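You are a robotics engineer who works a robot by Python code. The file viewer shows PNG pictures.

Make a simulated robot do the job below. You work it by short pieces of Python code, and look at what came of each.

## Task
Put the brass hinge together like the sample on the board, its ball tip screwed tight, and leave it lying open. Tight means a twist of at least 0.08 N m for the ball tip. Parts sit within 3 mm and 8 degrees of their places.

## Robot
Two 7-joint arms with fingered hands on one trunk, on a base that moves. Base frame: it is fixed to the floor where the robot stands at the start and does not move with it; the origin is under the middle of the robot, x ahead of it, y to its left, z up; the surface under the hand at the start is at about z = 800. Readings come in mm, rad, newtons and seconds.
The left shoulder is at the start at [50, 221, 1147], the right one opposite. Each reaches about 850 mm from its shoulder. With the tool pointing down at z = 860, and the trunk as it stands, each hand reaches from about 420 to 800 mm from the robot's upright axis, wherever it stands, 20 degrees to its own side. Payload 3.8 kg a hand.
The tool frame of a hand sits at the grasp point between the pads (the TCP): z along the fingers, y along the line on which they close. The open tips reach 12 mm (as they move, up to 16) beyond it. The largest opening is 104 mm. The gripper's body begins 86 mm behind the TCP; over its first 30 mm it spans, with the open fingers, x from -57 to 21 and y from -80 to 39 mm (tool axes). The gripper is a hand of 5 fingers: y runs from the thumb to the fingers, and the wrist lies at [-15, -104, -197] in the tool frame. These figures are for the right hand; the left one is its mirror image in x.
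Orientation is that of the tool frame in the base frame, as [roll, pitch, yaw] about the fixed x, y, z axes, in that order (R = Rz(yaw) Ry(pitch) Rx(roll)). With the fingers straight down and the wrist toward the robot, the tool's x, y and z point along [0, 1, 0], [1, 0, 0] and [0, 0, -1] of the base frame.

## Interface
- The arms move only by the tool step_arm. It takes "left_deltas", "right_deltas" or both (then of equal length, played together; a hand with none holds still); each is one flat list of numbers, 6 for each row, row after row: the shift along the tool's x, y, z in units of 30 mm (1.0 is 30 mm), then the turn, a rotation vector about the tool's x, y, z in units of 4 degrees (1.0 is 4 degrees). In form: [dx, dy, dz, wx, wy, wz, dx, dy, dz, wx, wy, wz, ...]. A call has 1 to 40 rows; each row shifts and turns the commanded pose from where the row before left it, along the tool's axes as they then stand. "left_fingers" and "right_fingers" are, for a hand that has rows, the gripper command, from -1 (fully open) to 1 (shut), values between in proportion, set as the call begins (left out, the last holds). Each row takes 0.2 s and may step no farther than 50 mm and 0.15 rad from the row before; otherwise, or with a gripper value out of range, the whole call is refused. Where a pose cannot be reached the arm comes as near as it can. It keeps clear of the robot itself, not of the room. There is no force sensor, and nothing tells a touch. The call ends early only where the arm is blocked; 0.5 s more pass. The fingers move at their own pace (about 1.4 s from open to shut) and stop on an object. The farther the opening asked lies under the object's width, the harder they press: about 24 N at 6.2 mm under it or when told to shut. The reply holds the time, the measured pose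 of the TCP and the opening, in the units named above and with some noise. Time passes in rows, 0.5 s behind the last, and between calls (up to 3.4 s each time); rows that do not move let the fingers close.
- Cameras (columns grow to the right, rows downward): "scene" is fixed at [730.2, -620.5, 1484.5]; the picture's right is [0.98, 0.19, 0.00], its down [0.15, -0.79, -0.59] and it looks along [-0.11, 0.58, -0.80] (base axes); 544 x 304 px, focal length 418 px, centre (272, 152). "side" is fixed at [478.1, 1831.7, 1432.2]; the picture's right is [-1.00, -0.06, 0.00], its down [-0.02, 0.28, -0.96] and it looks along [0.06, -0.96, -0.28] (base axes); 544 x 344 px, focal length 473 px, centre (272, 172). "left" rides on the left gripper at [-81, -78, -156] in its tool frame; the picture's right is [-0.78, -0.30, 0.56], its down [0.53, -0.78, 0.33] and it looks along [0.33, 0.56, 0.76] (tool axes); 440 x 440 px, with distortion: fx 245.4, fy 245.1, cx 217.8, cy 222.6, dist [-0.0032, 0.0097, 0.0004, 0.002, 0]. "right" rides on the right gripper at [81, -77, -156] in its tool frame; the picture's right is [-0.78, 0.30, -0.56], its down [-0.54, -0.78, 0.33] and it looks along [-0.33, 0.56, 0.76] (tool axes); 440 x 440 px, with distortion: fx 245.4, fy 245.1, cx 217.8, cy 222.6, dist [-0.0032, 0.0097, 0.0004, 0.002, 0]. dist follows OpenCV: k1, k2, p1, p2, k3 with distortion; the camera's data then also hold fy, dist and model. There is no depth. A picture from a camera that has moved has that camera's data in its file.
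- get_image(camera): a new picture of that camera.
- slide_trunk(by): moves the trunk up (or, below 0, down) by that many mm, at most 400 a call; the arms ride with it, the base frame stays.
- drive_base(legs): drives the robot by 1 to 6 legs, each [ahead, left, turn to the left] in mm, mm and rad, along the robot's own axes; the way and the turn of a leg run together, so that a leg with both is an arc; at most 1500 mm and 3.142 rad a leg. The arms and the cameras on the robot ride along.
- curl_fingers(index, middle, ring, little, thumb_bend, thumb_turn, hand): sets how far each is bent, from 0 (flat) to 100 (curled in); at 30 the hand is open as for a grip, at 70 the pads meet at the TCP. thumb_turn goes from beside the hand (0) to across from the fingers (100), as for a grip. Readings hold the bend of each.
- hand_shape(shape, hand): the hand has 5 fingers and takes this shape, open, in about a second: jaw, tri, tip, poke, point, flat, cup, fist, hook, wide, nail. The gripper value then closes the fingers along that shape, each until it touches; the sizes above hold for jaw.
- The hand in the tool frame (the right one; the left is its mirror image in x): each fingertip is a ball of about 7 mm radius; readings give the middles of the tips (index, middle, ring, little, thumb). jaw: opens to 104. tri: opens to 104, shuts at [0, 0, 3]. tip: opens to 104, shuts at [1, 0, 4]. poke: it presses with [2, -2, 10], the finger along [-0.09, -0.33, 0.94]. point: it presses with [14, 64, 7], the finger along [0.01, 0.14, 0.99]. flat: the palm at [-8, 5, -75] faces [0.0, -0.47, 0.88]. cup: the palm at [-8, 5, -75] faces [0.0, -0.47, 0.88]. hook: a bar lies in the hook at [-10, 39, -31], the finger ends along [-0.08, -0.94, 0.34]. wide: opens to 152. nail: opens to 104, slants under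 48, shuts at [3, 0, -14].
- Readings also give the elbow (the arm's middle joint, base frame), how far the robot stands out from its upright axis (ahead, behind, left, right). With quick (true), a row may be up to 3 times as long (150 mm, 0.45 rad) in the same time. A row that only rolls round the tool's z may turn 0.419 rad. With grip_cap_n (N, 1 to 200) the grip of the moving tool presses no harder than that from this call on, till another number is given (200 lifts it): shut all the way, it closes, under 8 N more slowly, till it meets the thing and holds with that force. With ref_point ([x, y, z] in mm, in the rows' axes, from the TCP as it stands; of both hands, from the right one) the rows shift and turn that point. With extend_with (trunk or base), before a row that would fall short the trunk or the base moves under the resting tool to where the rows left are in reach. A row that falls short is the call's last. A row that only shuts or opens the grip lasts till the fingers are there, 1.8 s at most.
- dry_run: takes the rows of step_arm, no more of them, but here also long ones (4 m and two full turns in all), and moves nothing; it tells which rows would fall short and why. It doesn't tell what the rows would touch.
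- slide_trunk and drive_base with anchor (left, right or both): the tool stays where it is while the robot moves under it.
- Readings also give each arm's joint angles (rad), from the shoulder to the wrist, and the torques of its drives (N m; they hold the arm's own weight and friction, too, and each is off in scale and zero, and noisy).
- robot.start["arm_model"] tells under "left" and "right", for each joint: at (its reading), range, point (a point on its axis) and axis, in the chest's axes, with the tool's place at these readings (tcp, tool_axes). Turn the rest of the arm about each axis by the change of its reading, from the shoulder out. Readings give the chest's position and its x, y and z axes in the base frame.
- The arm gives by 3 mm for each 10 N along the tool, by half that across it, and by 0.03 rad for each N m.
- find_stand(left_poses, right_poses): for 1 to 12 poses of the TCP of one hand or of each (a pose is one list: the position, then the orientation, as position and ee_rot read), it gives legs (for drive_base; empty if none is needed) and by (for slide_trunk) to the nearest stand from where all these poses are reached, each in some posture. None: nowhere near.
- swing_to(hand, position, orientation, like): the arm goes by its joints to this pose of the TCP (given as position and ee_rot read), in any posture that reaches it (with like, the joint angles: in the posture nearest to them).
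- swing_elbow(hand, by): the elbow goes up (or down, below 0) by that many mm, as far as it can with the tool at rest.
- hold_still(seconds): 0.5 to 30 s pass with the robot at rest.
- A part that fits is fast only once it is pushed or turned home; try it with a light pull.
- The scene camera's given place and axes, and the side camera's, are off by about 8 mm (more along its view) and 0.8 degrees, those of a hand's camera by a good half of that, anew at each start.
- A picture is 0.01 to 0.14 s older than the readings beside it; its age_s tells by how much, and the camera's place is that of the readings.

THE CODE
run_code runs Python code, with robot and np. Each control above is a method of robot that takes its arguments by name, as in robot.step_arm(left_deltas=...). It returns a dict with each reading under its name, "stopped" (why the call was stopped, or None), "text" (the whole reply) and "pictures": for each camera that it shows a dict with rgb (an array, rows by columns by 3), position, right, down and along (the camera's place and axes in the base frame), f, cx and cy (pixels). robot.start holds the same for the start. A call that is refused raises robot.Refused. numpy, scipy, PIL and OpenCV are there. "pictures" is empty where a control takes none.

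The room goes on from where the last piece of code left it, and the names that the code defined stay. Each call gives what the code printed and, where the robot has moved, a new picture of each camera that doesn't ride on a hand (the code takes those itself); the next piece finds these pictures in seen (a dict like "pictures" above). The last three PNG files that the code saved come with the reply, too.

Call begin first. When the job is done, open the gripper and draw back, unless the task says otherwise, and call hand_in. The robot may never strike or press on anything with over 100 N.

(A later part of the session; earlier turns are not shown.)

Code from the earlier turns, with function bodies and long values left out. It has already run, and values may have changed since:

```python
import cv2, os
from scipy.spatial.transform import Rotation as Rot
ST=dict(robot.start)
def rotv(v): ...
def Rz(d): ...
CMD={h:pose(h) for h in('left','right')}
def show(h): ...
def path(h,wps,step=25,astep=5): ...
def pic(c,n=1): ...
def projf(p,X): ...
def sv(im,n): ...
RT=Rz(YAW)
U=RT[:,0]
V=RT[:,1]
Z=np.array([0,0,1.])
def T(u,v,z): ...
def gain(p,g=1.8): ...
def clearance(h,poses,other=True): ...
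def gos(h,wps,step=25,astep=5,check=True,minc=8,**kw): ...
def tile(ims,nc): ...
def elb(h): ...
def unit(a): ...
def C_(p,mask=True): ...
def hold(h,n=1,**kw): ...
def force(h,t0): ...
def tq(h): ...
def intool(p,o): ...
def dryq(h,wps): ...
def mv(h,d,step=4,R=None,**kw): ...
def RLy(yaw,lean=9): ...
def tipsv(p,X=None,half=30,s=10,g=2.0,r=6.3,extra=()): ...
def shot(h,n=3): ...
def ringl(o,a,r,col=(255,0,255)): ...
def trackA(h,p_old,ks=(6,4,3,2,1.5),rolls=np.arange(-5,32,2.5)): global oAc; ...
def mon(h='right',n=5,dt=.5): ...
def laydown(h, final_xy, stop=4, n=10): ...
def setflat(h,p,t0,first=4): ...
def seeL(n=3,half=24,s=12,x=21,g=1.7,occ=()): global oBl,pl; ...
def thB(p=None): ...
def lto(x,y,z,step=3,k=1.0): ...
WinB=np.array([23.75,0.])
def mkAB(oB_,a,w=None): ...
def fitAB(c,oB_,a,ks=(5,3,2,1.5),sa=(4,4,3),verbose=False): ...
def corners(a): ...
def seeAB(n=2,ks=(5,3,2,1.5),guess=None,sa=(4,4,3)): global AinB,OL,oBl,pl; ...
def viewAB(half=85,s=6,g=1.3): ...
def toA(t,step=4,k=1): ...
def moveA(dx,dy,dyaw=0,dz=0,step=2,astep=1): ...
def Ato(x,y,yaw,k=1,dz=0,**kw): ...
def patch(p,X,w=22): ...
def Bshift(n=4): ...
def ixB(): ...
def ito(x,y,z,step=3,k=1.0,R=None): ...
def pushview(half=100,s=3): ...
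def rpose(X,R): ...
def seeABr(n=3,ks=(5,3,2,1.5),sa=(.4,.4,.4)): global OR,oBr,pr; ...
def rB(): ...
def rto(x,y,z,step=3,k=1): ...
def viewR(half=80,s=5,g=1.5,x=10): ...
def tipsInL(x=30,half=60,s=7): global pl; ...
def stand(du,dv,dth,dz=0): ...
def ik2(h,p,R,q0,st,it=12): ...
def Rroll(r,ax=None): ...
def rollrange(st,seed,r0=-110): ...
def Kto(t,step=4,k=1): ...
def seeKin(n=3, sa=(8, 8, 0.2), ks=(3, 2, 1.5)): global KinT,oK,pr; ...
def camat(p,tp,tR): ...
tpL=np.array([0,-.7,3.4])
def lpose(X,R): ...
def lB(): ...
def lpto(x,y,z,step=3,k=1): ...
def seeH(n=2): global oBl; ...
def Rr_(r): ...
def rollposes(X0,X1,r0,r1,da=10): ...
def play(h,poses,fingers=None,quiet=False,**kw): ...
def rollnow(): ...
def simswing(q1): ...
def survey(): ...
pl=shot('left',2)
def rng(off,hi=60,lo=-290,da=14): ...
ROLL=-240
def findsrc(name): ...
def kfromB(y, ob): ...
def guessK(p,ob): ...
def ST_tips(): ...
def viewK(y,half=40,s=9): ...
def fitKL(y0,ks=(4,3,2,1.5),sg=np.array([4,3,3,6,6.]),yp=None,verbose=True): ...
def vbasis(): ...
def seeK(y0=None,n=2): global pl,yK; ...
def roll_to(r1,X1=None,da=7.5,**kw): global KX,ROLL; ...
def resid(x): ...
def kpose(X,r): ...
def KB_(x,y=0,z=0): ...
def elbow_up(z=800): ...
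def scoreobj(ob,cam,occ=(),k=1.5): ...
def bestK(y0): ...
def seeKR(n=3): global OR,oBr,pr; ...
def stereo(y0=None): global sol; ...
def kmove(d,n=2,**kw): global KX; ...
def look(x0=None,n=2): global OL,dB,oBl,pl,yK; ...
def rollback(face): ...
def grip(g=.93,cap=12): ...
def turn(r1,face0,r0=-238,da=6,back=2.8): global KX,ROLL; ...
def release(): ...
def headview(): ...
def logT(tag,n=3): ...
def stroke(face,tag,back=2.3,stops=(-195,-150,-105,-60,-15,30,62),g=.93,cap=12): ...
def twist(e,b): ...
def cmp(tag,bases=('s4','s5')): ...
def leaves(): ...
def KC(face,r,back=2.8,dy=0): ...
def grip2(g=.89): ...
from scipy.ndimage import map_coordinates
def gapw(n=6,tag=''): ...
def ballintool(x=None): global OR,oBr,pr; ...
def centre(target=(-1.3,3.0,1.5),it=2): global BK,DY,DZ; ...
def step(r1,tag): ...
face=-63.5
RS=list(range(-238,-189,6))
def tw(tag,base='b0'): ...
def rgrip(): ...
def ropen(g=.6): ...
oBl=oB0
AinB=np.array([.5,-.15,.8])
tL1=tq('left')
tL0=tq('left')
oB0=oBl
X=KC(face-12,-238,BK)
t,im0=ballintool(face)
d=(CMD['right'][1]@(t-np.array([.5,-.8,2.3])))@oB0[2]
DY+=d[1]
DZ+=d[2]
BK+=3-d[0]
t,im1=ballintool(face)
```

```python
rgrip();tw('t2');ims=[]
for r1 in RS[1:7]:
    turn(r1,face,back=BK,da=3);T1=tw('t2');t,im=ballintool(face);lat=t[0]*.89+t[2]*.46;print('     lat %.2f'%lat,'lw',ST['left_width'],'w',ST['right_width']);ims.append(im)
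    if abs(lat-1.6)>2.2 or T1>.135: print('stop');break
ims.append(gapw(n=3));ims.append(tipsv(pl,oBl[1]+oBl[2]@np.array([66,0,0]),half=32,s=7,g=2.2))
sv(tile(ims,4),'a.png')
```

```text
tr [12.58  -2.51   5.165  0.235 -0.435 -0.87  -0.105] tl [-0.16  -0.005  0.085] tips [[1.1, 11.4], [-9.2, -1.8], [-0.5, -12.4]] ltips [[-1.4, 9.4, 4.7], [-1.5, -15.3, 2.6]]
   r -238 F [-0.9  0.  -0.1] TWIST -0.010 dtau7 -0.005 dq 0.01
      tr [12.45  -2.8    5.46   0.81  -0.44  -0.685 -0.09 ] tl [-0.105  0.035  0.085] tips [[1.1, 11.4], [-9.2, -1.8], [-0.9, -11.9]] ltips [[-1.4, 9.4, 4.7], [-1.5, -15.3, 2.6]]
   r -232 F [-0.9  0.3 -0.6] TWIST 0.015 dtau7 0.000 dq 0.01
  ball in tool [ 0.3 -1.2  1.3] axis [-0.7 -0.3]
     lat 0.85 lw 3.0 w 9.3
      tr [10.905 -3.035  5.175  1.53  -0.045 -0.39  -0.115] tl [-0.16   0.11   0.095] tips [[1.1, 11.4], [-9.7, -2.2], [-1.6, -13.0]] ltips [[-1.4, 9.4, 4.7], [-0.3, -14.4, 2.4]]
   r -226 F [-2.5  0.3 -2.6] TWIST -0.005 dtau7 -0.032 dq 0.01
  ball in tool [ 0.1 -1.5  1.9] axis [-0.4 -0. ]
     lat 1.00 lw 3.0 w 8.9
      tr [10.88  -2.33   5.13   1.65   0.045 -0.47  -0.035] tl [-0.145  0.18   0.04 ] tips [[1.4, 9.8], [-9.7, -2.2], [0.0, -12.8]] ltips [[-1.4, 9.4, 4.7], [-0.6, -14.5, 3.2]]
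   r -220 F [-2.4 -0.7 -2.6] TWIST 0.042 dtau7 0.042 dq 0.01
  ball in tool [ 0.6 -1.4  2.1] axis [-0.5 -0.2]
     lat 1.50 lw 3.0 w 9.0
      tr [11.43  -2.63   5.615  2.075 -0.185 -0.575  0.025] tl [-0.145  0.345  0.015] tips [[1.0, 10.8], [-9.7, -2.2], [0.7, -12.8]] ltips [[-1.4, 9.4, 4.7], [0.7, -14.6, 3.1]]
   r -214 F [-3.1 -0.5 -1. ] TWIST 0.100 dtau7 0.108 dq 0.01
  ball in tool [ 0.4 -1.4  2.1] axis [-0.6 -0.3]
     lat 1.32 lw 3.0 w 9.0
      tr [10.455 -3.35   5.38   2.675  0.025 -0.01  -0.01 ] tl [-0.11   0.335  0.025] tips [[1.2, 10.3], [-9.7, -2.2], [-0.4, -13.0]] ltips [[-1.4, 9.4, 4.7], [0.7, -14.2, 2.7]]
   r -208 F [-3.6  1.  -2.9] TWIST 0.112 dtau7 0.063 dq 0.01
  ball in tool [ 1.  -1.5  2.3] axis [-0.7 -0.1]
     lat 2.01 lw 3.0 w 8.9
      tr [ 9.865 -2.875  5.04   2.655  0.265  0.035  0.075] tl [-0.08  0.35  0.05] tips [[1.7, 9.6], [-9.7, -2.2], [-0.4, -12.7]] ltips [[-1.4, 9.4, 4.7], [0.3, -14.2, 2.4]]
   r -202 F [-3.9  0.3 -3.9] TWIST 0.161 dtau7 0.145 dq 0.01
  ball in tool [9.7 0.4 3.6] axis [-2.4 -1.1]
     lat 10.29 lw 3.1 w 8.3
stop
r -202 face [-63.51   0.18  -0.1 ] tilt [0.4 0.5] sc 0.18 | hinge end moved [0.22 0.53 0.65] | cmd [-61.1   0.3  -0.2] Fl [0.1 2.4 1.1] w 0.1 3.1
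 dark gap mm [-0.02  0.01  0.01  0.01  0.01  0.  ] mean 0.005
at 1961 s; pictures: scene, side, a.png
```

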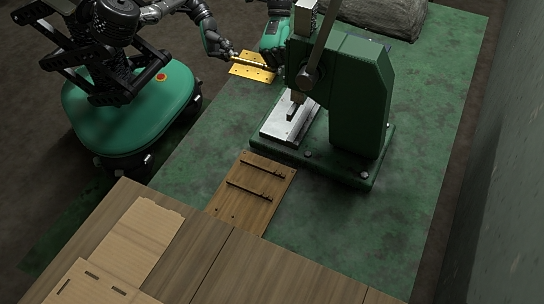

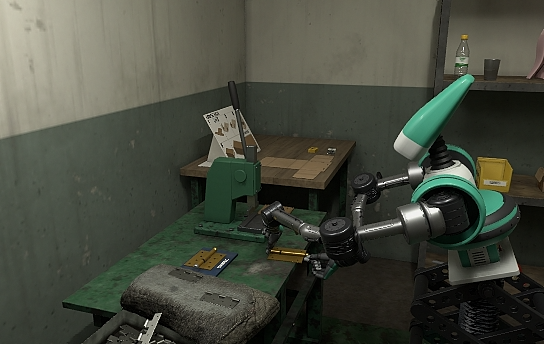

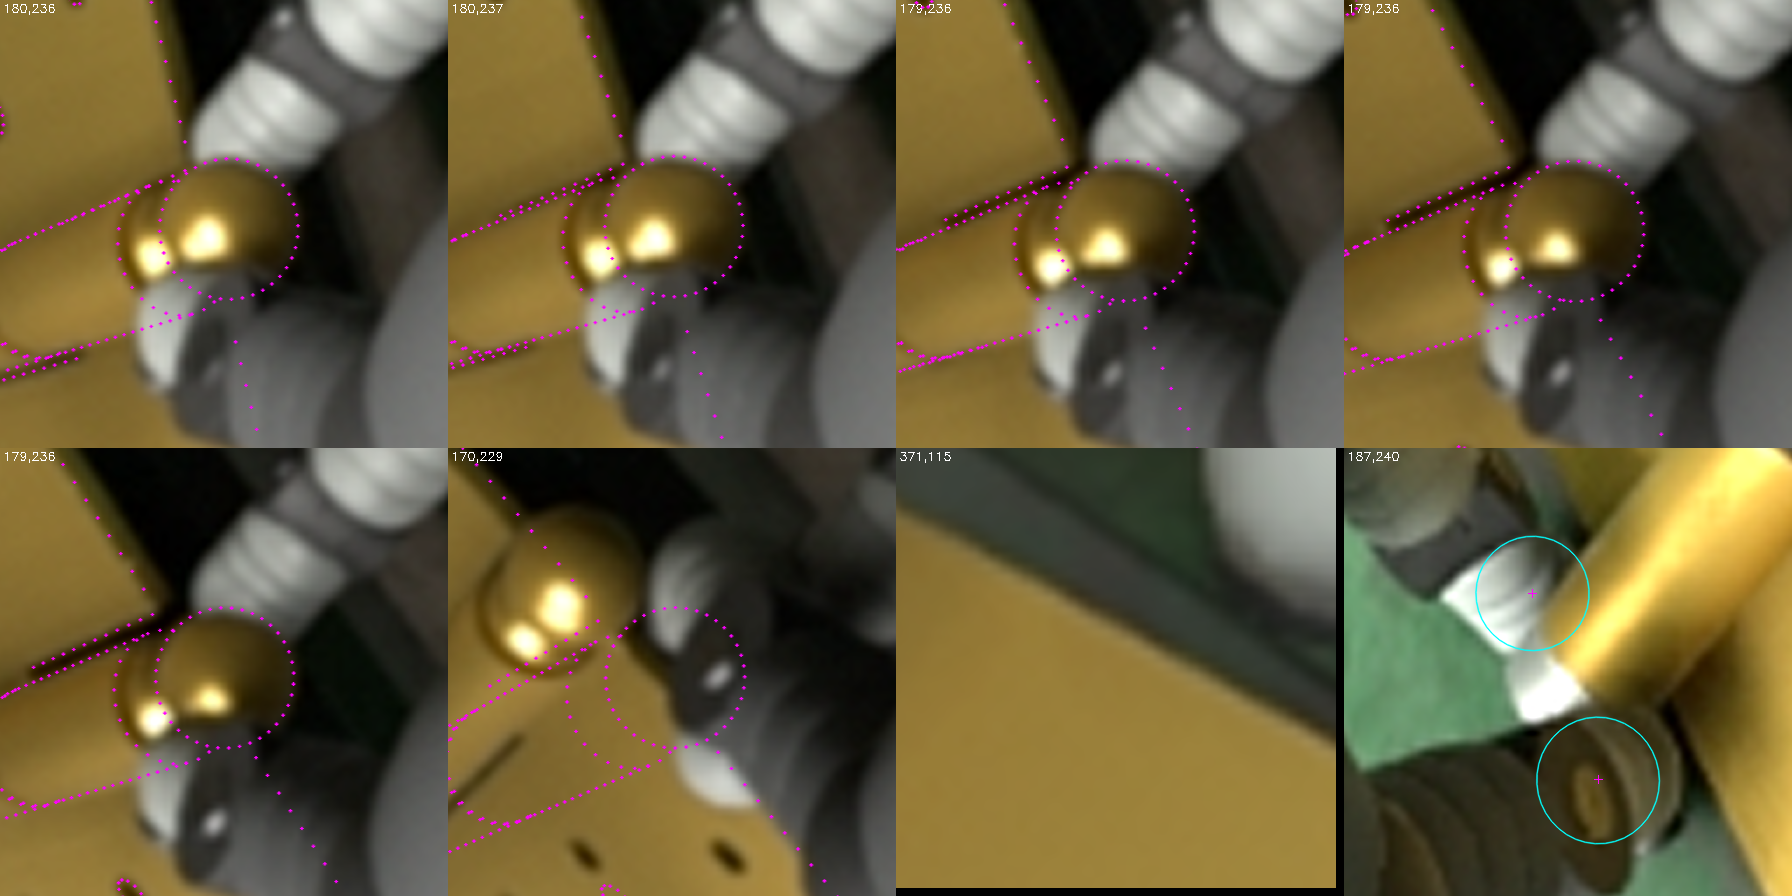

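```python
kmove([-35,0,0],n=8);hold('right',4,fingers=.45,grip_cap_n=200,quiet=True)
pl=shot('left',3)
best=None
for yw in np.arange(2,20,1.):
    piv=oB0[1]+oB0[2]@np.array([68,0,0]);Rr=Rz(yw);ob=(oB0[0],piv+Rr@(oB0[1]-piv),Rr@oB0[2]);sc=scoreobj(mkAB(ob,AinB,WinB),C_(pl,False),k=3)
    if best is None or sc>best[0]: best=(sc,yw,ob)
print(best[:2]);oBl=best[2];seeAB(n=3,ks=(8,6,4,3,2,1.5),sa=(.3,.3,.3));print(lB().round(1))
sv(tile([viewAB(180,2),cv2.resize(gain(pl,1.2)['rgb'],(720,720))],2),'a.png')
```

```text
(0.2498227190355756, np.float64(10.0))
  B p [438.41 374.58 677.32] yaw 5.73 pitch -0.18 roll -0.28
  A in B [-0.16 -0.18 -0.04] washer [23.75 -0.02] | lead corners: washer end [20.45  7.76] B2 end [-26.6    7.79]
  tcp in A [68.2 -2.1  6.4] tips [[67.3, -11.5, 1.5], [55.8, 1.0, 63.9], [70.3, 11.4, 2.9]] w 3.3
[69.3 -1.8  3.2]
at 1965 s; pictures: scene, side, a.png
```

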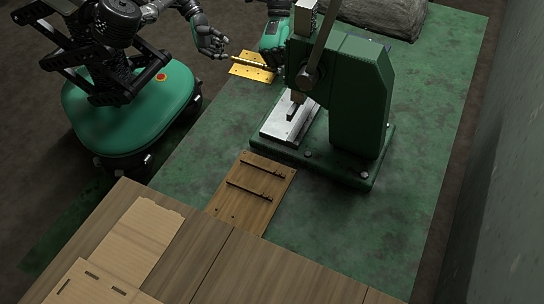

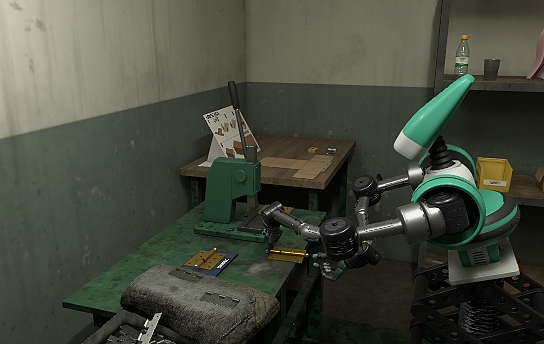

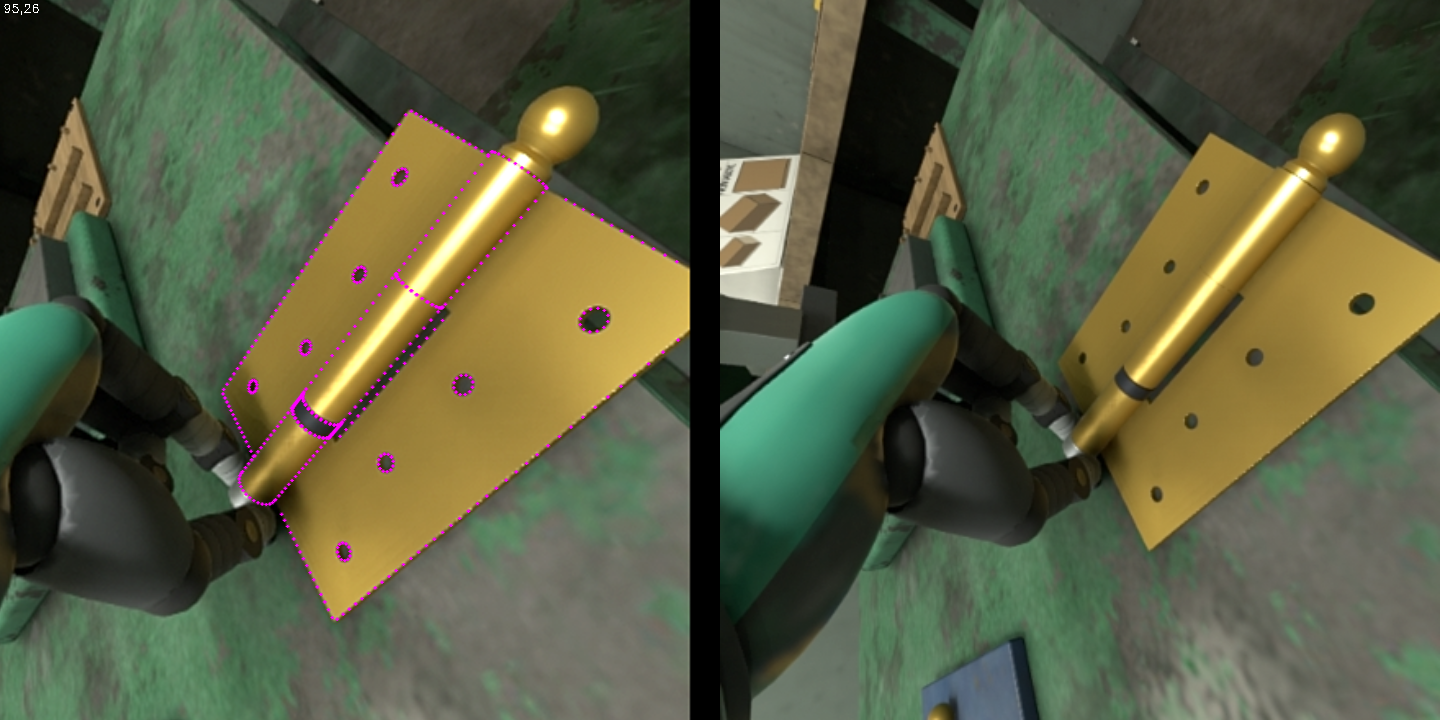

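```python
hold('left',2,fingers=1,grip_cap_n=12,quiet=True);mv('left',Z*2.5,step=1.5)
def refit(yws=(0,),dv=(0,)):
    global pl,oBl
    pl=shot('left',2);cam=C_(pl,False);best=None
    pin=pl['tp']+pl['tR']@tpL
    for yw in yws:
        Rr=Rz(yw or 1e-9)@oBl[2];p=pin-Rr@PB;p[2]=oBl[1][2]
        ob=(oBl[0],p,Rr);sc=scoreobj(mkAB(ob,AinB,WinB),cam,k=3)
        if best is None or sc>best[0]: best=(sc,yw,ob)
    oBl=best[2];seeAB(n=2,ks=(8,6,4,3,2,1.5),sa=(.3,.3,.3));print(best[:2],lB().round(1))
PB=lB();mv('left',-V*11,step=1.5);refit(np.arange(-12,1,1.))
sv(viewAB(180,2),'a.png')
```

```text
B p [437.03 371.71 675.87] yaw 2.91 pitch -0.16 roll -0.27
  A in B [-0.16 -0.16 -0.01] washer [23.76 -0.06] | lead corners: washer end [20.44  7.79] B2 end [-26.61   7.8 ]
  tcp in A [68.3 -6.9  7.9] tips [[68.8, -8.4, 3.8], [56.3, -5.1, 64.3], [71.9, -1.7, 6.7]] w 0.0
(0.07315837379092095, np.float64(-6.0)) [69.4 -6.5  4.7]
at 1970 s; pictures: scene, side, a.png
```

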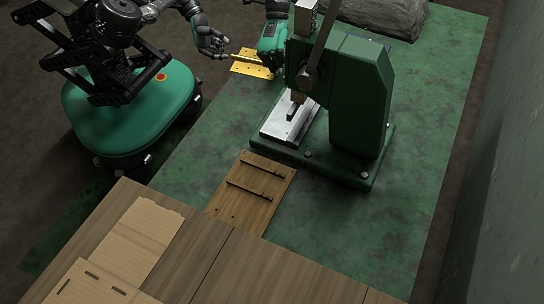

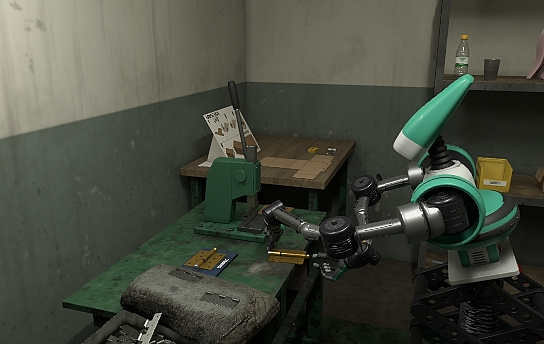

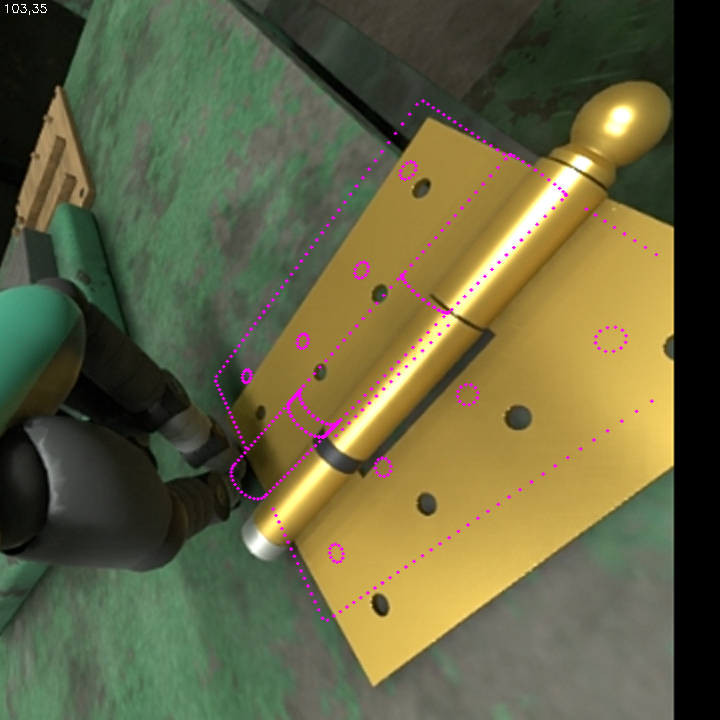

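```python
mv('left',Z*15+U*3,step=3);hold('left',4,fingers=.5,grip_cap_n=200,quiet=True)
pl=shot('left',3)
def findH(c0,yaw0,du=range(-16,17,3),dv=range(-24,25,3),dy=range(-8,9,2)):
    cam=C_(pl,False);res=[]
    ob0=(oBl[0],np.zeros(3),np.eye(3));objs=mkAB(ob0,AinB,WinB)
    # coarse score: brass mask overlap of the two plates
    hsv=cv2.cvtColor(pl['rgb'],cv2.COLOR_RGB2HSV);M=((hsv[...,0]>15)&(hsv[...,0]<30)&(hsv[...,1]>110)&(hsv[...,2]>70)).astype(np.float32)
    inn=np.array([[x,y,-5.1] for x in np.linspace(-61,61,14) for y in(-50.5,50.5)]+[[x,y,-5.1] for x in(-61,61) for y in(-40,-30,-20,20,30,40)])
    out=np.array([[x,y,-7] for x in np.linspace(-61,61,14) for y in(-56,55)]+[[x,y,-7] for x in(-66,66) for y in(-40,-30,-20,20,30,40)])
    def samp(P):
        uv=projf(cam,P);return map_coordinates(M,[uv[:,1],uv[:,0]],order=1,mode='constant',cval=.5).mean()
    for yw in dy:
        R=Rz((yaw0+yw) or 1e-9)@RT
        for a in du:
            for b in dv:
                p=T(c0[0]+a,c0[1]+b,677);res.append((samp(p+inn@R.T)-samp(p+out@R.T),a,b,yw,(oBl[0],p,R)))
    res.sort(key=lambda r:-r[0]);print([(round(r[0],2),)+r[1:4] for r in res[:3]]);return res[0][4]
oBl=findH((437,380),4);seeAB(n=3,ks=(8,6,4,3,2,1.5),sa=(.3,.3,.3));print(lB().round(1))
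sv(tile([viewAB(180,2),cv2.resize(gain(pl,1.2)['rgb'],(720,720))],2),'a.png')
```

```text
[(np.float32(0.78), -4, 6, 4), (np.float32(0.75), -4, 6, 6), (np.float32(0.61), -1, 6, 4)]
  B p [432.78 386.48 677.87] yaw 8.62 pitch 0.02 roll -0.13
  A in B [ 0.24 -0.17 -0.06] washer [23.82 -0.09] | lead corners: washer end [20.84  7.76] B2 end [-26.21   7.81]
  tcp in A [ 72.  -29.   20.5] tips [[69.3, -48.8, 17.1], [63.2, -24.0, 68.1], [76.3, -8.1, 17.5]] w 26.2
[ 73.5 -28.7  17.3]
at 1974 s; pictures: scene, side, a.png
```

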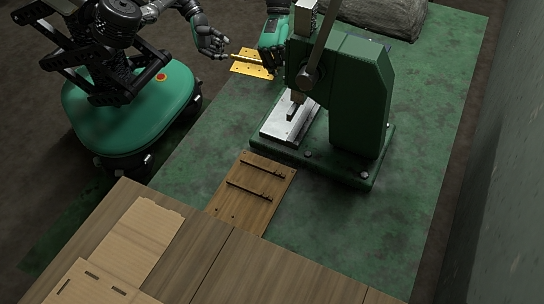

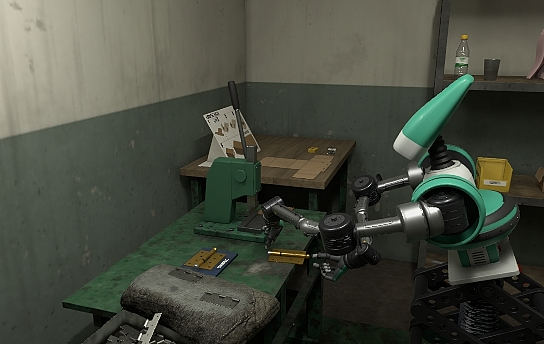

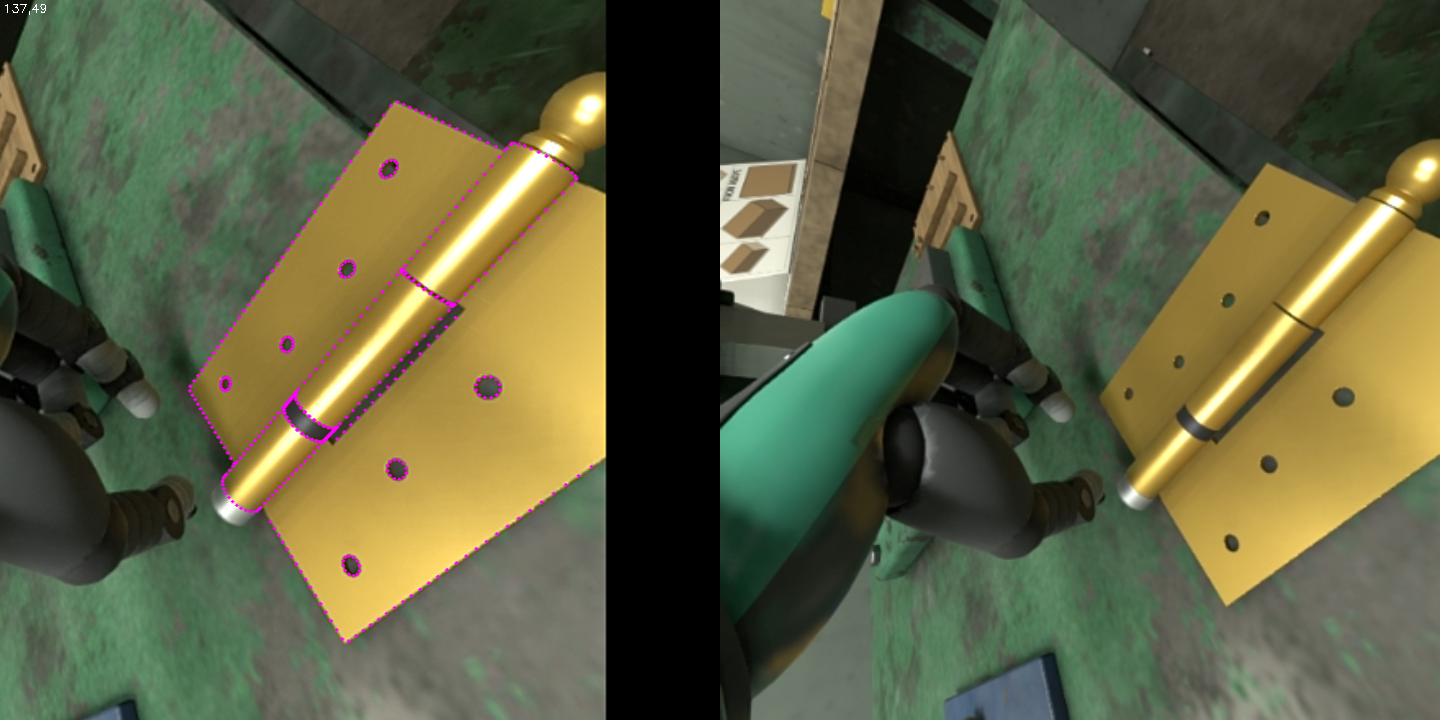

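```python
print(np.degrees(Rot.from_matrix(CMD['left'][1]@RLy(-92,20).T).as_rotvec()),np.degrees(Rot.from_matrix(RLy(-81.5,20)@RLy(-92,20).T).as_rotvec()))
Rn_=RLy(-81.5,20);P=oBl[1]+oBl[2]@np.array([67.3,0,17])
way=[(P-Rn_@tpL,Rn_)];print(dryq('left',path('left',way,5,2)),clearance('left',path('left',way,5,2)))
gos('left',way,step=5,astep=2,quiet=True,minc=-5);elb('left')
seeAB(n=2,ks=(8,6,4,3,2,1.5),sa=(.3,.3,.3));print(lB().round(1))
lpto(67.3,0,9,step=2);seeAB(n=2,ks=(6,4,3,2,1.5),sa=(.3,.3,.3));print(lB().round(1));tL1=tq('left')
lpto(67.3,0,2.5,step=2);seeAB(n=2,ks=(6,4,3,2,1.5),sa=(.3,.3,.3));print(lB().round(1),force('left',tL1).round(1))
sv(tile([viewAB(180,2),tipsv(pl,oBl[1]+oBl[2]@np.array([66,0,0]),half=36,s=10,g=2.2)],2),'a.png')
```

```text
[ 0.237  0.111 -0.233] [-0.   0.  10.5]
ok (np.float64(51.8), 'anvil', 'sphere', 7, 'row', 0)
left shoulder [-78. 618. 983.] elbow [189. 716. 911.] wrist [430. 492. 889.] arm clearance (65.4, 'bag')
  B p [433.49 384.98 676.92] yaw 8.59 pitch -0.09 roll -0.27
  A in B [ 0.33 -0.17 -0.06] washer [23.83 -0.11] | lead corners: washer end [20.94  7.76] B2 end [-26.11   7.8 ]
  tcp in A [64.1  1.3 21.7] tips [[65.0, -18.7, 18.2], [54.6, 4.6, 69.2], [64.5, 22.6, 18.7]] w 26.2
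[65.6  1.8 18.5]
  B p [432.35 384.35 677.21] yaw 8.46 pitch -0.09 roll -0.26
  A in B [ 0.38 -0.16 -0.04] washer [23.83 -0.12] | lead corners: washer end [20.98  7.77] B2 end [-26.07   7.8 ]
  tcp in A [65.6  0.1 12.2] tips [[66.5, -19.9, 8.8], [56.0, 3.4, 59.7], [66.0, 21.4, 9.2]] w 26.2
[67.1  0.6  9. ]
  B p [433.18 385.06 677.35] yaw 8.48 pitch -0.00 roll -0.30
  A in B [ 0.37 -0.14 -0.02] washer [23.84 -0.1 ] | lead corners: washer end [20.97  7.8 ] B2 end [-26.08   7.82]
  tcp in A [65.5 -0.9  6.3] tips [[66.4, -20.9, 2.9], [55.9, 2.3, 53.8], [65.9, 20.4, 3.3]] w 26.2
[67.  -0.4  3.1] [-0.2  0.1  0.6]
at 1980 s; pictures: scene, side, a.png
```

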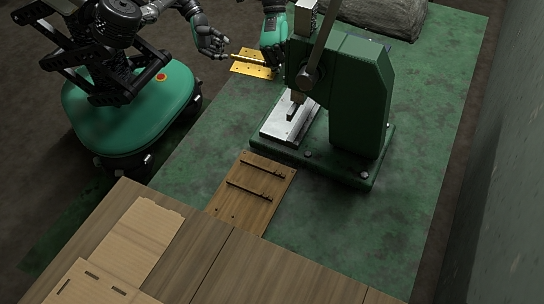

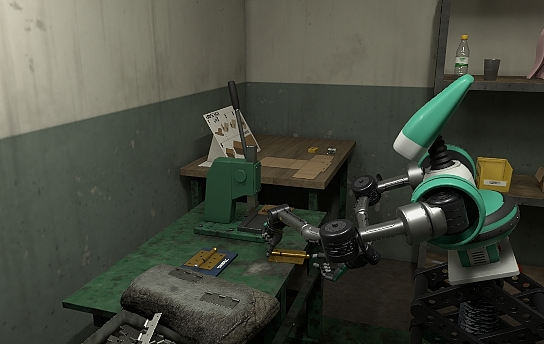

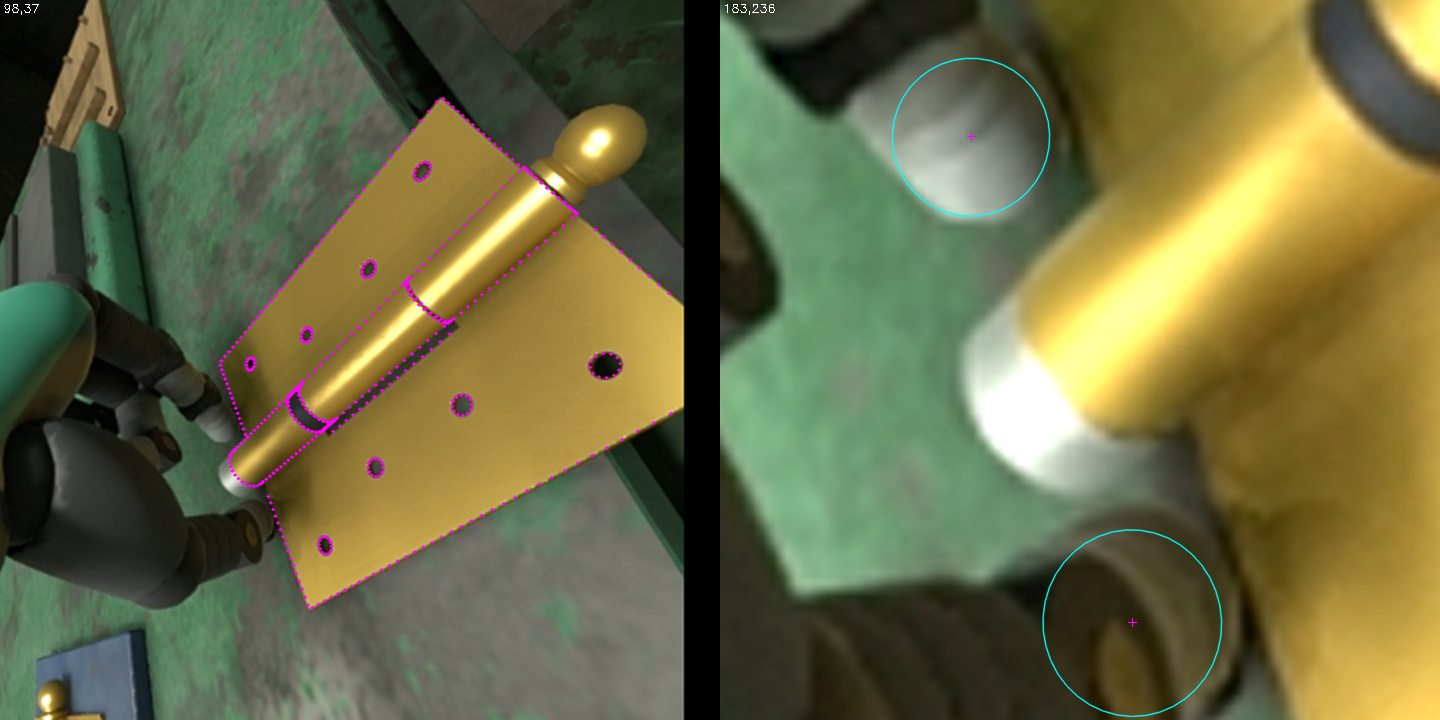

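```python
mv('left',-Z*2,step=1)
hold('left',1,fingers=1,grip_cap_n=5,quiet=True);hold('left',3,quiet=True);hold('left',3,fingers=1,grip_cap_n=10,quiet=True);seeAB(n=2,sa=(.3,.3,.3));print(lB().round(1),force('left',tL1).round(1))
def lslide(d,yaw):
    global PB
    PB=lB();p,R=CMD['left'];pin=p+R@tpL;R1=RLy(yaw,20);n=max(4,int(np.linalg.norm(d)/1.5))
    ps=[]
    for i in range(n):
        s=(i+1)/n;Ri=rotv(Rot.from_matrix(R1@R.T).as_rotvec()*s)@R;ps.append((pin+d*s-Ri@tpL,Ri))
    assert dryq('left',ps)=='ok';assert clearance('left',ps)[0]>-3 or 'green' in str(clearance('left',ps)),clearance('left',ps)
    play('left',ps,quiet=True);refit(np.arange(-8,3,1.))
lslide(U*5-V*8,-87)
assert abs(lB()[0]-67)<2.5 and abs(lB()[1])<3
lslide(U*5-V*8,-92)
sv(tile([viewAB(180,2),tipsv(pl,oBl[1]+oBl[2]@np.array([66,0,0]),half=36,s=10,g=2.2)],2),'a.png')
```

```text
B p [432.8  386.27 676.76] yaw 8.36 pitch 0.03 roll -0.26
  A in B [ 0.36 -0.13 -0.  ] washer [23.82 -0.08] | lead corners: washer end [20.97  7.82] B2 end [-26.08   7.82]
  tcp in A [66.2 -1.4  5.6] tips [[66.5, -12.0, 1.9], [53.8, 0.1, 62.2], [66.7, 11.3, 2.6]] w 10.4
[67.8 -0.8  2.5] [0.8 0.  4.1]
  B p [435.42 384.35 676.93] yaw 4.29 pitch -0.24 roll -0.21
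  A in B [-0.13 -0.15  0.23] washer [23.76 -0.4 ] | lead corners: washer end [20.44  7.89] B2 end [-26.61   7.69]
  tcp in A [67.3 -2.7  6.2] tips [[67.5, -13.6, 1.1], [54.8, -0.2, 62.1], [67.2, 11.6, 2.9]] w 8.4
(0.2044326453768635, np.float64(-5.0)) [68.3 -1.9  3. ]
  B p [439.46 381.71 677.02] yaw 0.05 pitch -0.18 roll -0.18
  A in B [-0.31 -0.15  0.4 ] washer [23.72  0.01] | lead corners: washer end [20.23  7.94] B2 end [-26.82   7.61]
  tcp in A [67.7 -2.9  6.1] tips [[68.8, -12.8, 1.5], [54.9, -0.8, 63.2], [67.9, 11.4, 2.9]] w 8.7
(0.4069802206250469, np.float64(-4.0)) [68.6 -1.9  2.9]
at 1990 s; pictures: scene, side, a.png
```

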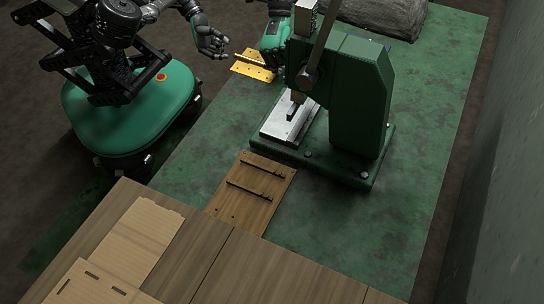

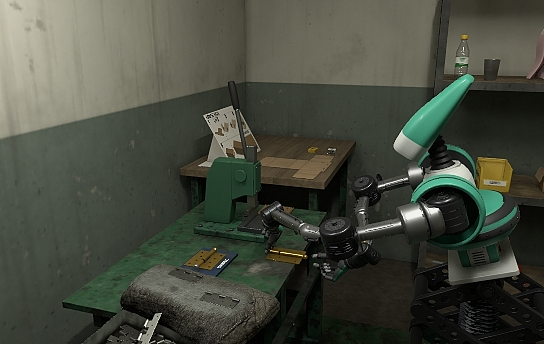

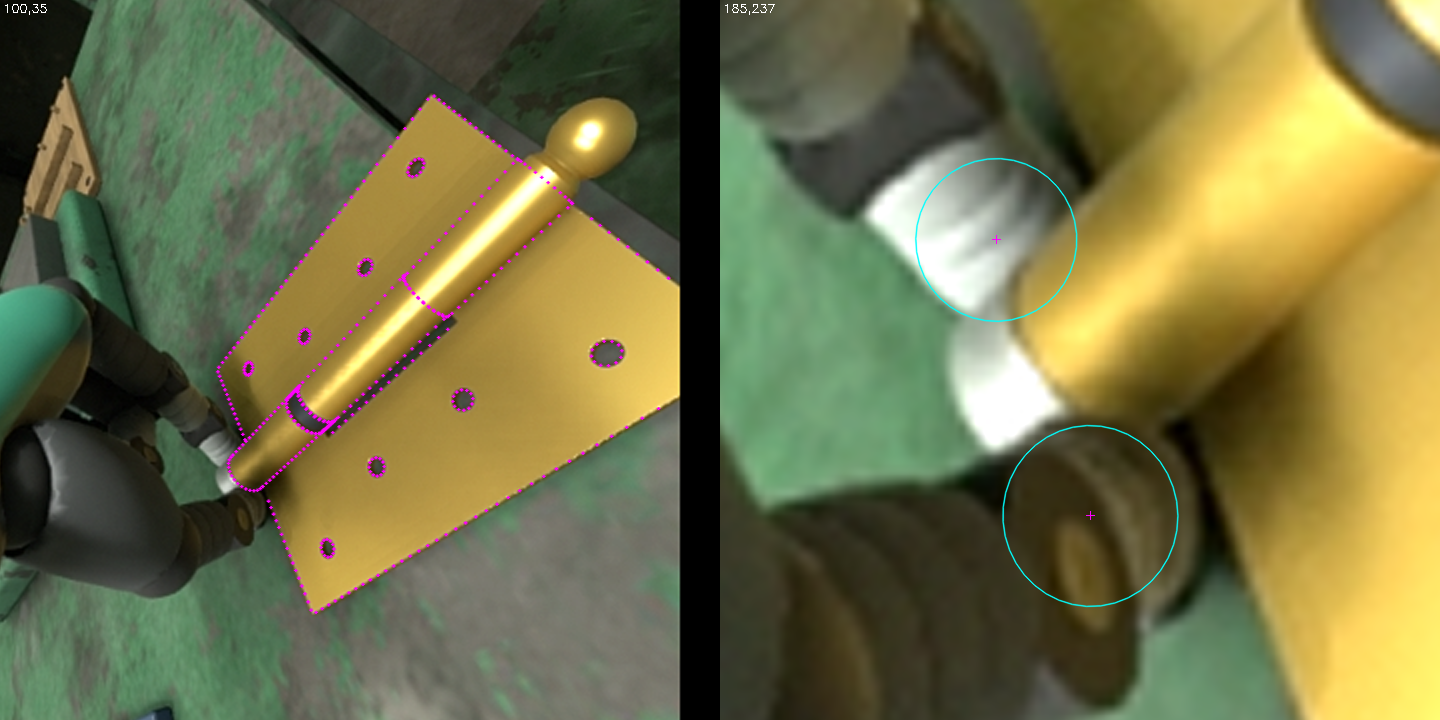

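```python
hold('left',2,fingers=1,grip_cap_n=3,quiet=True);hold('left',3,fingers=0.55,quiet=True);hold('left',1,grip_cap_n=200,quiet=True)
mv('left',Z*4,step=1.5);seeAB(n=2,ks=(6,4,3,2,1.5),sa=(.3,.3,.3));print(lB().round(1));tL1=tq('left')
lpto(68.2,0,4,step=2);seeAB(n=2,sa=(.3,.3,.3));print(lB().round(1),force('left',tL1).round(1))
lpto(68.2,0,0.5,step=1.2);seeAB(n=2,sa=(.3,.3,.3));print(lB().round(1),force('left',tL1).round(1))
hold('left',1,fingers=1,grip_cap_n=5,quiet=True);hold('left',3,quiet=True);hold('left',3,fingers=1,grip_cap_n=12,quiet=True);seeAB(n=3,sa=(.3,.3,.3));print(lB().round(1),force('left',tL1).round(1))
oB0=oBl;BinL=intool(pl,oBl);ax=unit(oBl[2][:,0]*[1,1,0]);R00=np.array([np.cross(Z,ax),Z,ax]).T;tL0=tq('left');face=-62.9
print(DY,DZ,BK)
X=KC(face-22,-238,BK)
ps=path('right',[kpose(X,ROLL)],step=4,astep=2);assert dryq('right',ps)=='ok';play('right',ps,quiet=True);KX=X
for lo in (-248,-245,-242,-238):
    if dryq('right',rollposes(KX,KX,ROLL,lo,da=8)+[kpose(KC(face,-238,BK),lo)])=='ok': break
print(lo);roll_to(lo,da=8);roll_to(-238,da=4);roll_to(-238,KC(face-5,-238,BK));show('right')
oBr=oBl;t,im=ballintool(face);sv(tile([im,look(face)],2),'a.png')
```

```text
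B p [440.5  381.43 677.12] yaw -0.00 pitch -0.15 roll -0.19
  A in B [-0.4  -0.19  0.49] washer [23.73 -0.09] | lead corners: washer end [20.14  7.94] B2 end [-26.91   7.54]
  tcp in A [68.  -3.7  8.7] tips [[68.4, -21.5, 4.9], [60.5, 0.5, 56.0], [70.1, 16.2, 6.3]] w 22.1
[68.8 -2.6  5.5]
  B p [440.77 381.55 675.87] yaw -0.04 pitch -0.14 roll -0.26
  A in B [-0.45 -0.21  0.53] washer [23.7   0.01] | lead corners: washer end [20.08  7.93] B2 end [-26.97   7.5 ]
  tcp in A [68.  -1.   7.3] tips [[68.4, -18.8, 3.5], [60.5, 3.2, 54.6], [70.0, 18.8, 4.9]] w 22.1
[68.7  0.1  4.1] [-0.6  0.   0.6]
  B p [442.11 380.39 676.15] yaw 0.01 pitch 0.01 roll -0.24
  A in B [-0.47 -0.19  0.56] washer [23.72 -0.05] | lead corners: washer end [20.05  7.96] B2 end [-27.    7.5]
  tcp in A [67.8 -1.5  5. ] tips [[68.1, -19.3, 1.1], [60.2, 2.6, 52.2], [68.9, 17.7, 3.3]] w 25.0
[68.5 -0.4  1.8] [-0.8  0.8  3.5]
  B p [438.86 381.48 676.45] yaw 0.02 pitch -0.01 roll -0.27
  A in B [-0.46 -0.17  0.62] washer [23.73 -0.03] | lead corners: washer end [20.05  8.  ] B2 end [-27.    7.5]
  tcp in A [68.  -1.6  6. ] tips [[67.7, -13.3, 2.0], [55.0, -0.1, 63.4], [69.0, 11.4, 3.9]] w 8.3
[68.7 -0.4  2.8] [ 0.8 -0.4  5.6]
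0.5877840012270734 1.4893380536406633 -2.878663095057874
-248
right pos [443.  275.2 676. ] err [-3.687  0.949 -0.178] aerr [-0.551  0.093 -0.131] w 27.9 q [ 1.696 -0.031 -2.175  1.63   0.466 -2.009 -1.801] t 2005.8
  ball in tool [ 0.3 -0.6  9.2] axis [-0.2  0.1]
r -238 face [-63.29   0.12   0.  ] tilt [-1.3  0.2] sc 0.55 | hinge end moved [ 0.05 -0.32 -0.19] | cmd [-64.5   0.6   1.7] Fl [-0.1  0.3  0.4] w 27.9 8.2
at 2007 s; pictures: scene, side, a.png
```

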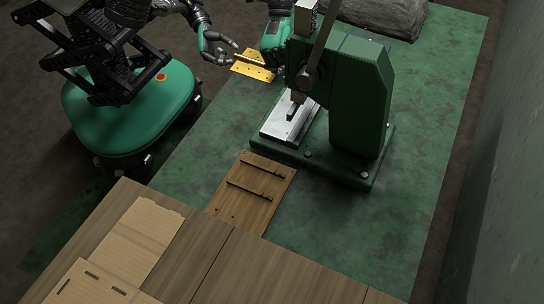

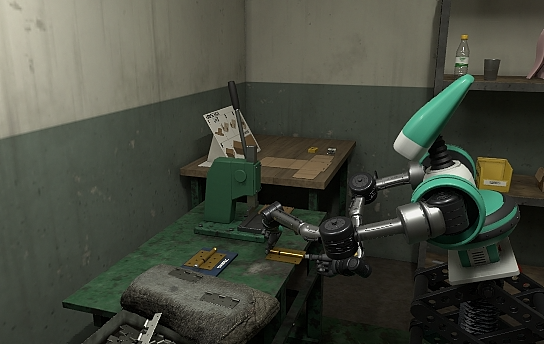

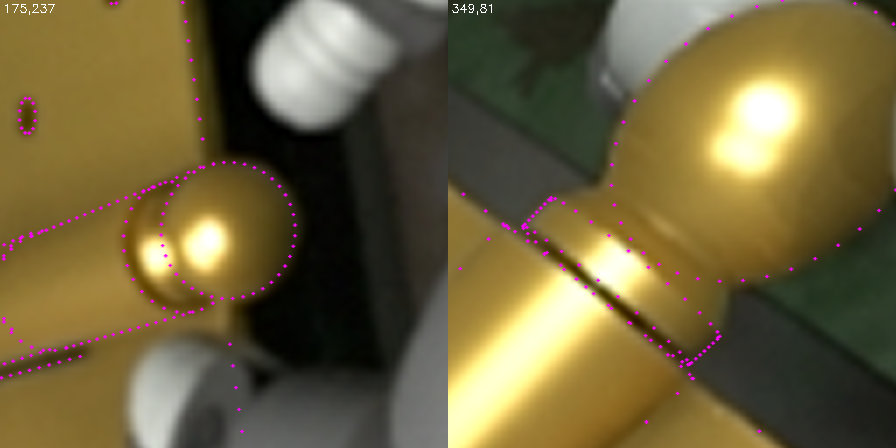

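```python
face=-63.3
d=(CMD['right'][1]@(t-np.array([.5,-.8,2.3])))@oB0[2];print(d);DY+=d[1];DZ+=d[2];BK+=5-.4-d[0]+.4
roll_to(-238,KC(face,-238,BK));roll_to(-248,da=5);roll_to(-238,da=5)
RS=[-238,-232,-226,-220,-216,-213,-210,-207]
for r1 in RS:
    if r1!=ROLL: turn(r1,face,back=BK,da=3)
    logT('b1',n=2)
t,im=ballintool(face)
roll_to(-248,KC(face,-248,BK),da=8);roll_to(-238,KC(face,-238,BK),da=5);hold('right',3,fingers=0.6,grip_cap_n=8,quiet=True)
for k in range(3):
    t,im0=ballintool(face);lat=t[0]*.89+t[2]*.46;print('lat %.2f'%lat)
    e=t-np.array([.3,-.8,2.3])
    if abs(lat-1.3)<.45 and abs(e[2])<1.2 and abs(e[1])<1.2 or k==2: break
    d=(CMD['right'][1]@e)@oB0[2]*.8;DY+=d[1];DZ+=d[2];BK-=d[0];roll_to(-238,KC(face,-238,BK))
mv('left',-Z*1.2,step=1);hold('left',4,fingers=1,grip_cap_n=24,quiet=True);im1=look(face)
sv(tile([im0,im1,tipsv(pl,oBl[1]+oBl[2]@np.array([66,0,0]),half=32,s=7,g=2.2)],3),'a.png');print(lB())
```

```text
[ 6.917 -0.024 -0.255]
      tr [12.74  -2.31   5.315  0.28  -0.57  -0.81  -0.09 ] tl [ 0.27 -0.1   0.12] tips [[-0.1, 21.0], [-7.9, -3.9], [0.1, -23.3]] ltips [[-3.1, 10.4, 3.4], [-2.5, -13.2, 3.1]]
      tr [12.965 -2.13   5.6    0.64  -0.585 -0.805 -0.095] tl [ 0.245 -0.075  0.14 ] tips [[-0.1, 21.0], [-7.9, -3.9], [0.1, -23.3]] ltips [[-3.1, 10.4, 3.4], [-2.5, -13.2, 3.1]]
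      tr [13.095 -1.875  5.72   0.755 -0.605 -0.76  -0.1  ] tl [ 0.275 -0.075  0.12 ] tips [[-0.1, 21.0], [-7.9, -3.9], [0.1, -23.3]] ltips [[-3.1, 10.4, 3.4], [-2.5, -13.2, 3.1]]
      tr [12.94  -2.095  5.9    0.96  -0.63  -0.7   -0.08 ] tl [ 0.245 -0.085  0.125] tips [[-0.1, 21.0], [-7.9, -3.9], [0.1, -23.3]] ltips [[-3.1, 10.4, 3.4], [-2.5, -13.2, 3.1]]
      tr [12.985 -2.1    6.025  1.1   -0.64  -0.68  -0.085] tl [ 0.25  -0.05   0.115] tips [[-0.1, 21.0], [-7.9, -3.9], [0.1, -23.3]] ltips [[-3.1, 10.4, 3.4], [-2.5, -13.2, 3.1]]
      tr [12.96  -1.605  6.065  1.18  -0.655 -0.645 -0.085] tl [ 0.255 -0.095  0.135] tips [[-0.1, 21.0], [-7.9, -3.9], [0.1, -23.3]] ltips [[-3.1, 10.4, 3.4], [-2.5, -13.2, 3.1]]
      tr [12.93  -1.55   6.09   1.24  -0.675 -0.605 -0.08 ] tl [ 0.255 -0.075  0.115] tips [[-0.1, 21.0], [-7.9, -3.9], [0.1, -23.3]] ltips [[-3.1, 10.4, 3.4], [-2.5, -13.2, 3.1]]
      tr [12.82  -1.98   6.13   1.345 -0.675 -0.585 -0.085] tl [ 0.25  -0.065  0.125] tips [[-0.1, 21.0], [-7.9, -3.9], [0.1, -23.3]] ltips [[-3.1, 10.4, 3.4], [-2.5, -13.2, 3.1]]
  ball in tool [ 0.2 -1.3  1.8] axis [ 0.3 -0.2]
  ball in tool [ 0.5 -1.   1.6] axis [-0.4  0.2]
lat 1.20
r -238 face [-63.27  -0.1    0.05] tilt [-1.4  0.6] sc 0.52 | hinge end moved [ 0.74 -1.15  0.15] | cmd [-58.    0.6   1.4] Fl [-1.8  0.8  0.7] w 23.5 7.5
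[67.976  0.283  2.602]
at 2028 s; pictures: scene, side, a.png
```

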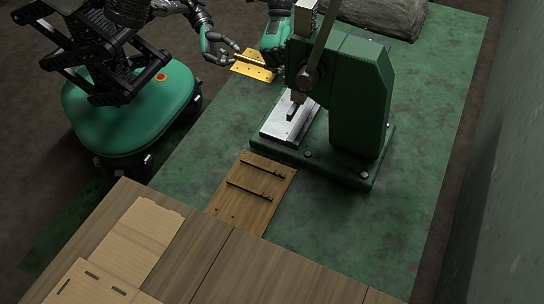

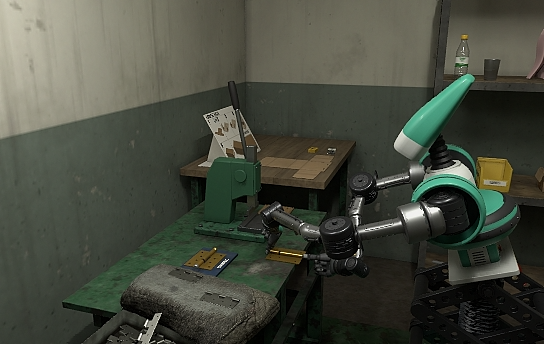

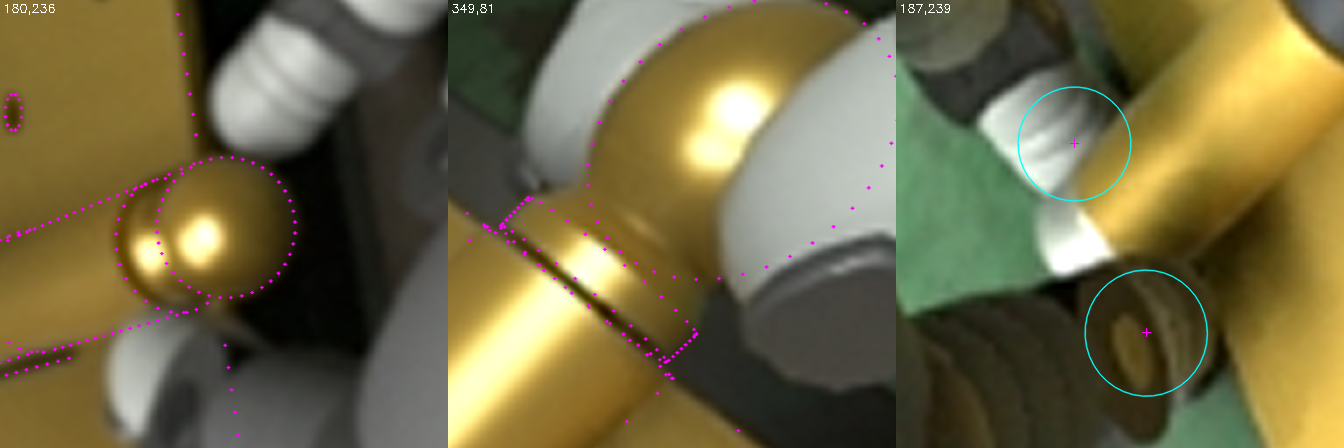

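```python
t,im0=ballintool(face);lat=t[0]*.89+t[2]*.46;print('lat %.2f'%lat)
if abs(lat-1.2)>.5:
    d=(CMD['right'][1]@np.array([(lat-1.2)/.89,0,0]))@oB0[2]*.8;DY+=d[1];DZ+=d[2];roll_to(-238,KC(face,-238,BK));t,im0=ballintool(face);print('lat %.2f'%(t[0]*.89+t[2]*.46))
rgrip();tw('t3','b1');ims=[im0]
for r1 in RS[1:]:
    turn(r1,face,back=BK,da=3);T1=tw('t3','b1')
    p_=pic('right');p_['h']='right';ims.append(cv2.resize(p_['rgb'][236:300,180:244],None,fx=7,fy=7,interpolation=cv2.INTER_CUBIC))
    if T1>.112 or ST['right_width']<5: break
hold('right',2,fingers=1,grip_cap_n=6,quiet=True);hold('right',4,fingers=.5,quiet=True);hold('right',1,grip_cap_n=200,quiet=True)
print(ST['right_fingertips'],ST['left_fingertips'])
kmove([-30,0,0],n=6);hold('left',2,fingers=1,grip_cap_n=10,quiet=True)
ims.append(look(face));sv(tile(ims,4),'a.png')
```

```text
ball in tool [ 0.4 -1.   1.8] axis [-0.5  0.3]
lat 1.20
      tr [12.94  -2.165  5.375  0.38  -0.58  -0.875 -0.085] tl [-0.01  0.37  0.06] tips [[1.1, 13.6], [-8.5, -1.6], [0.4, -11.9]] ltips [[-0.8, 10.7, 4.2], [-0.7, -12.6, 2.8]]
   r -238 F [-0.1 -0.1  0.3] TWIST -0.001 dtau7 0.005 dq 0.00
      tr [12.95  -1.895  5.62   0.695 -0.63  -0.89  -0.075] tl [0.   0.37 0.02] tips [[2.0, 11.8], [-8.5, -1.6], [0.5, -12.6]] ltips [[-0.8, 10.7, 4.2], [-0.7, -12.6, 2.8]]
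   r -232 F [-0.1 -0.2  0.3] TWIST 0.007 dtau7 0.020 dq 0.00
      tr [11.785 -2.025  5.225  1.245 -0.24  -0.32  -0.12 ] tl [0.005 0.355 0.04 ] tips [[0.7, 10.8], [-8.5, -1.6], [0.2, -12.6]] ltips [[-0.8, 10.7, 4.2], [-0.7, -12.6, 2.8]]
   r -226 F [-0.8  0.5 -2.4] TWIST 0.040 dtau7 -0.020 dq 0.01
      tr [11.28  -1.515  5.105  1.22  -0.08  -0.29  -0.08 ] tl [-0.025  0.375  0.03 ] tips [[1.2, 10.5], [-8.5, -1.6], [-0.8, -12.7]] ltips [[-0.8, 10.7, 4.2], [-0.4, -12.3, 3.0]]
   r -220 F [-0.4 -0.4 -3.2] TWIST 0.043 dtau7 0.000 dq 0.00
      tr [11.245 -1.44   5.16   1.845  0.    -0.605  0.02 ] tl [-0.095  0.455  0.025] tips [[1.6, 10.2], [-8.5, -1.6], [-0.4, -11.9]] ltips [[-0.8, 10.7, 4.2], [-0.4, -12.3, 3.0]]
   r -216 F [-2.5 -1.3 -2. ] TWIST 0.088 dtau7 0.105 dq 0.01
      tr [11.665 -1.855  5.5    1.92  -0.245 -0.715  0.075] tl [-0.17   0.495 -0.03 ] tips [[1.6, 10.2], [-8.5, -1.6], [0.6, -11.8]] ltips [[-1.3, 12.1, 3.8], [-0.4, -12.3, 3.0]]
   r -213 F [-3.1 -0.9 -0.5] TWIST 0.124 dtau7 0.160 dq 0.01
[[-0.5, 19.8, 4.3], [-8.5, -4.3, -46.5], [-25.7, -6.7, -56.2], [-35.9, -8.3, -61.9], [1.0, -20.6, 3.3]] [[-1.4, 11.0, 3.6], [7.8, -3.0, -59.0], [24.7, -4.9, -65.9], [36.9, -6.1, -69.8], [0.0, -11.2, 2.9]]
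r -213 face [-62.7   -0.1    0.17] tilt [0.  0.4] sc 0.63 | hinge end moved [0.4  0.59 0.09] | cmd [-88.4  -0.    0.2] Fl [-2.8 -0.5  0.5] w 28.9 7.9
at 2047 s; pictures: scene, side, a.png
```

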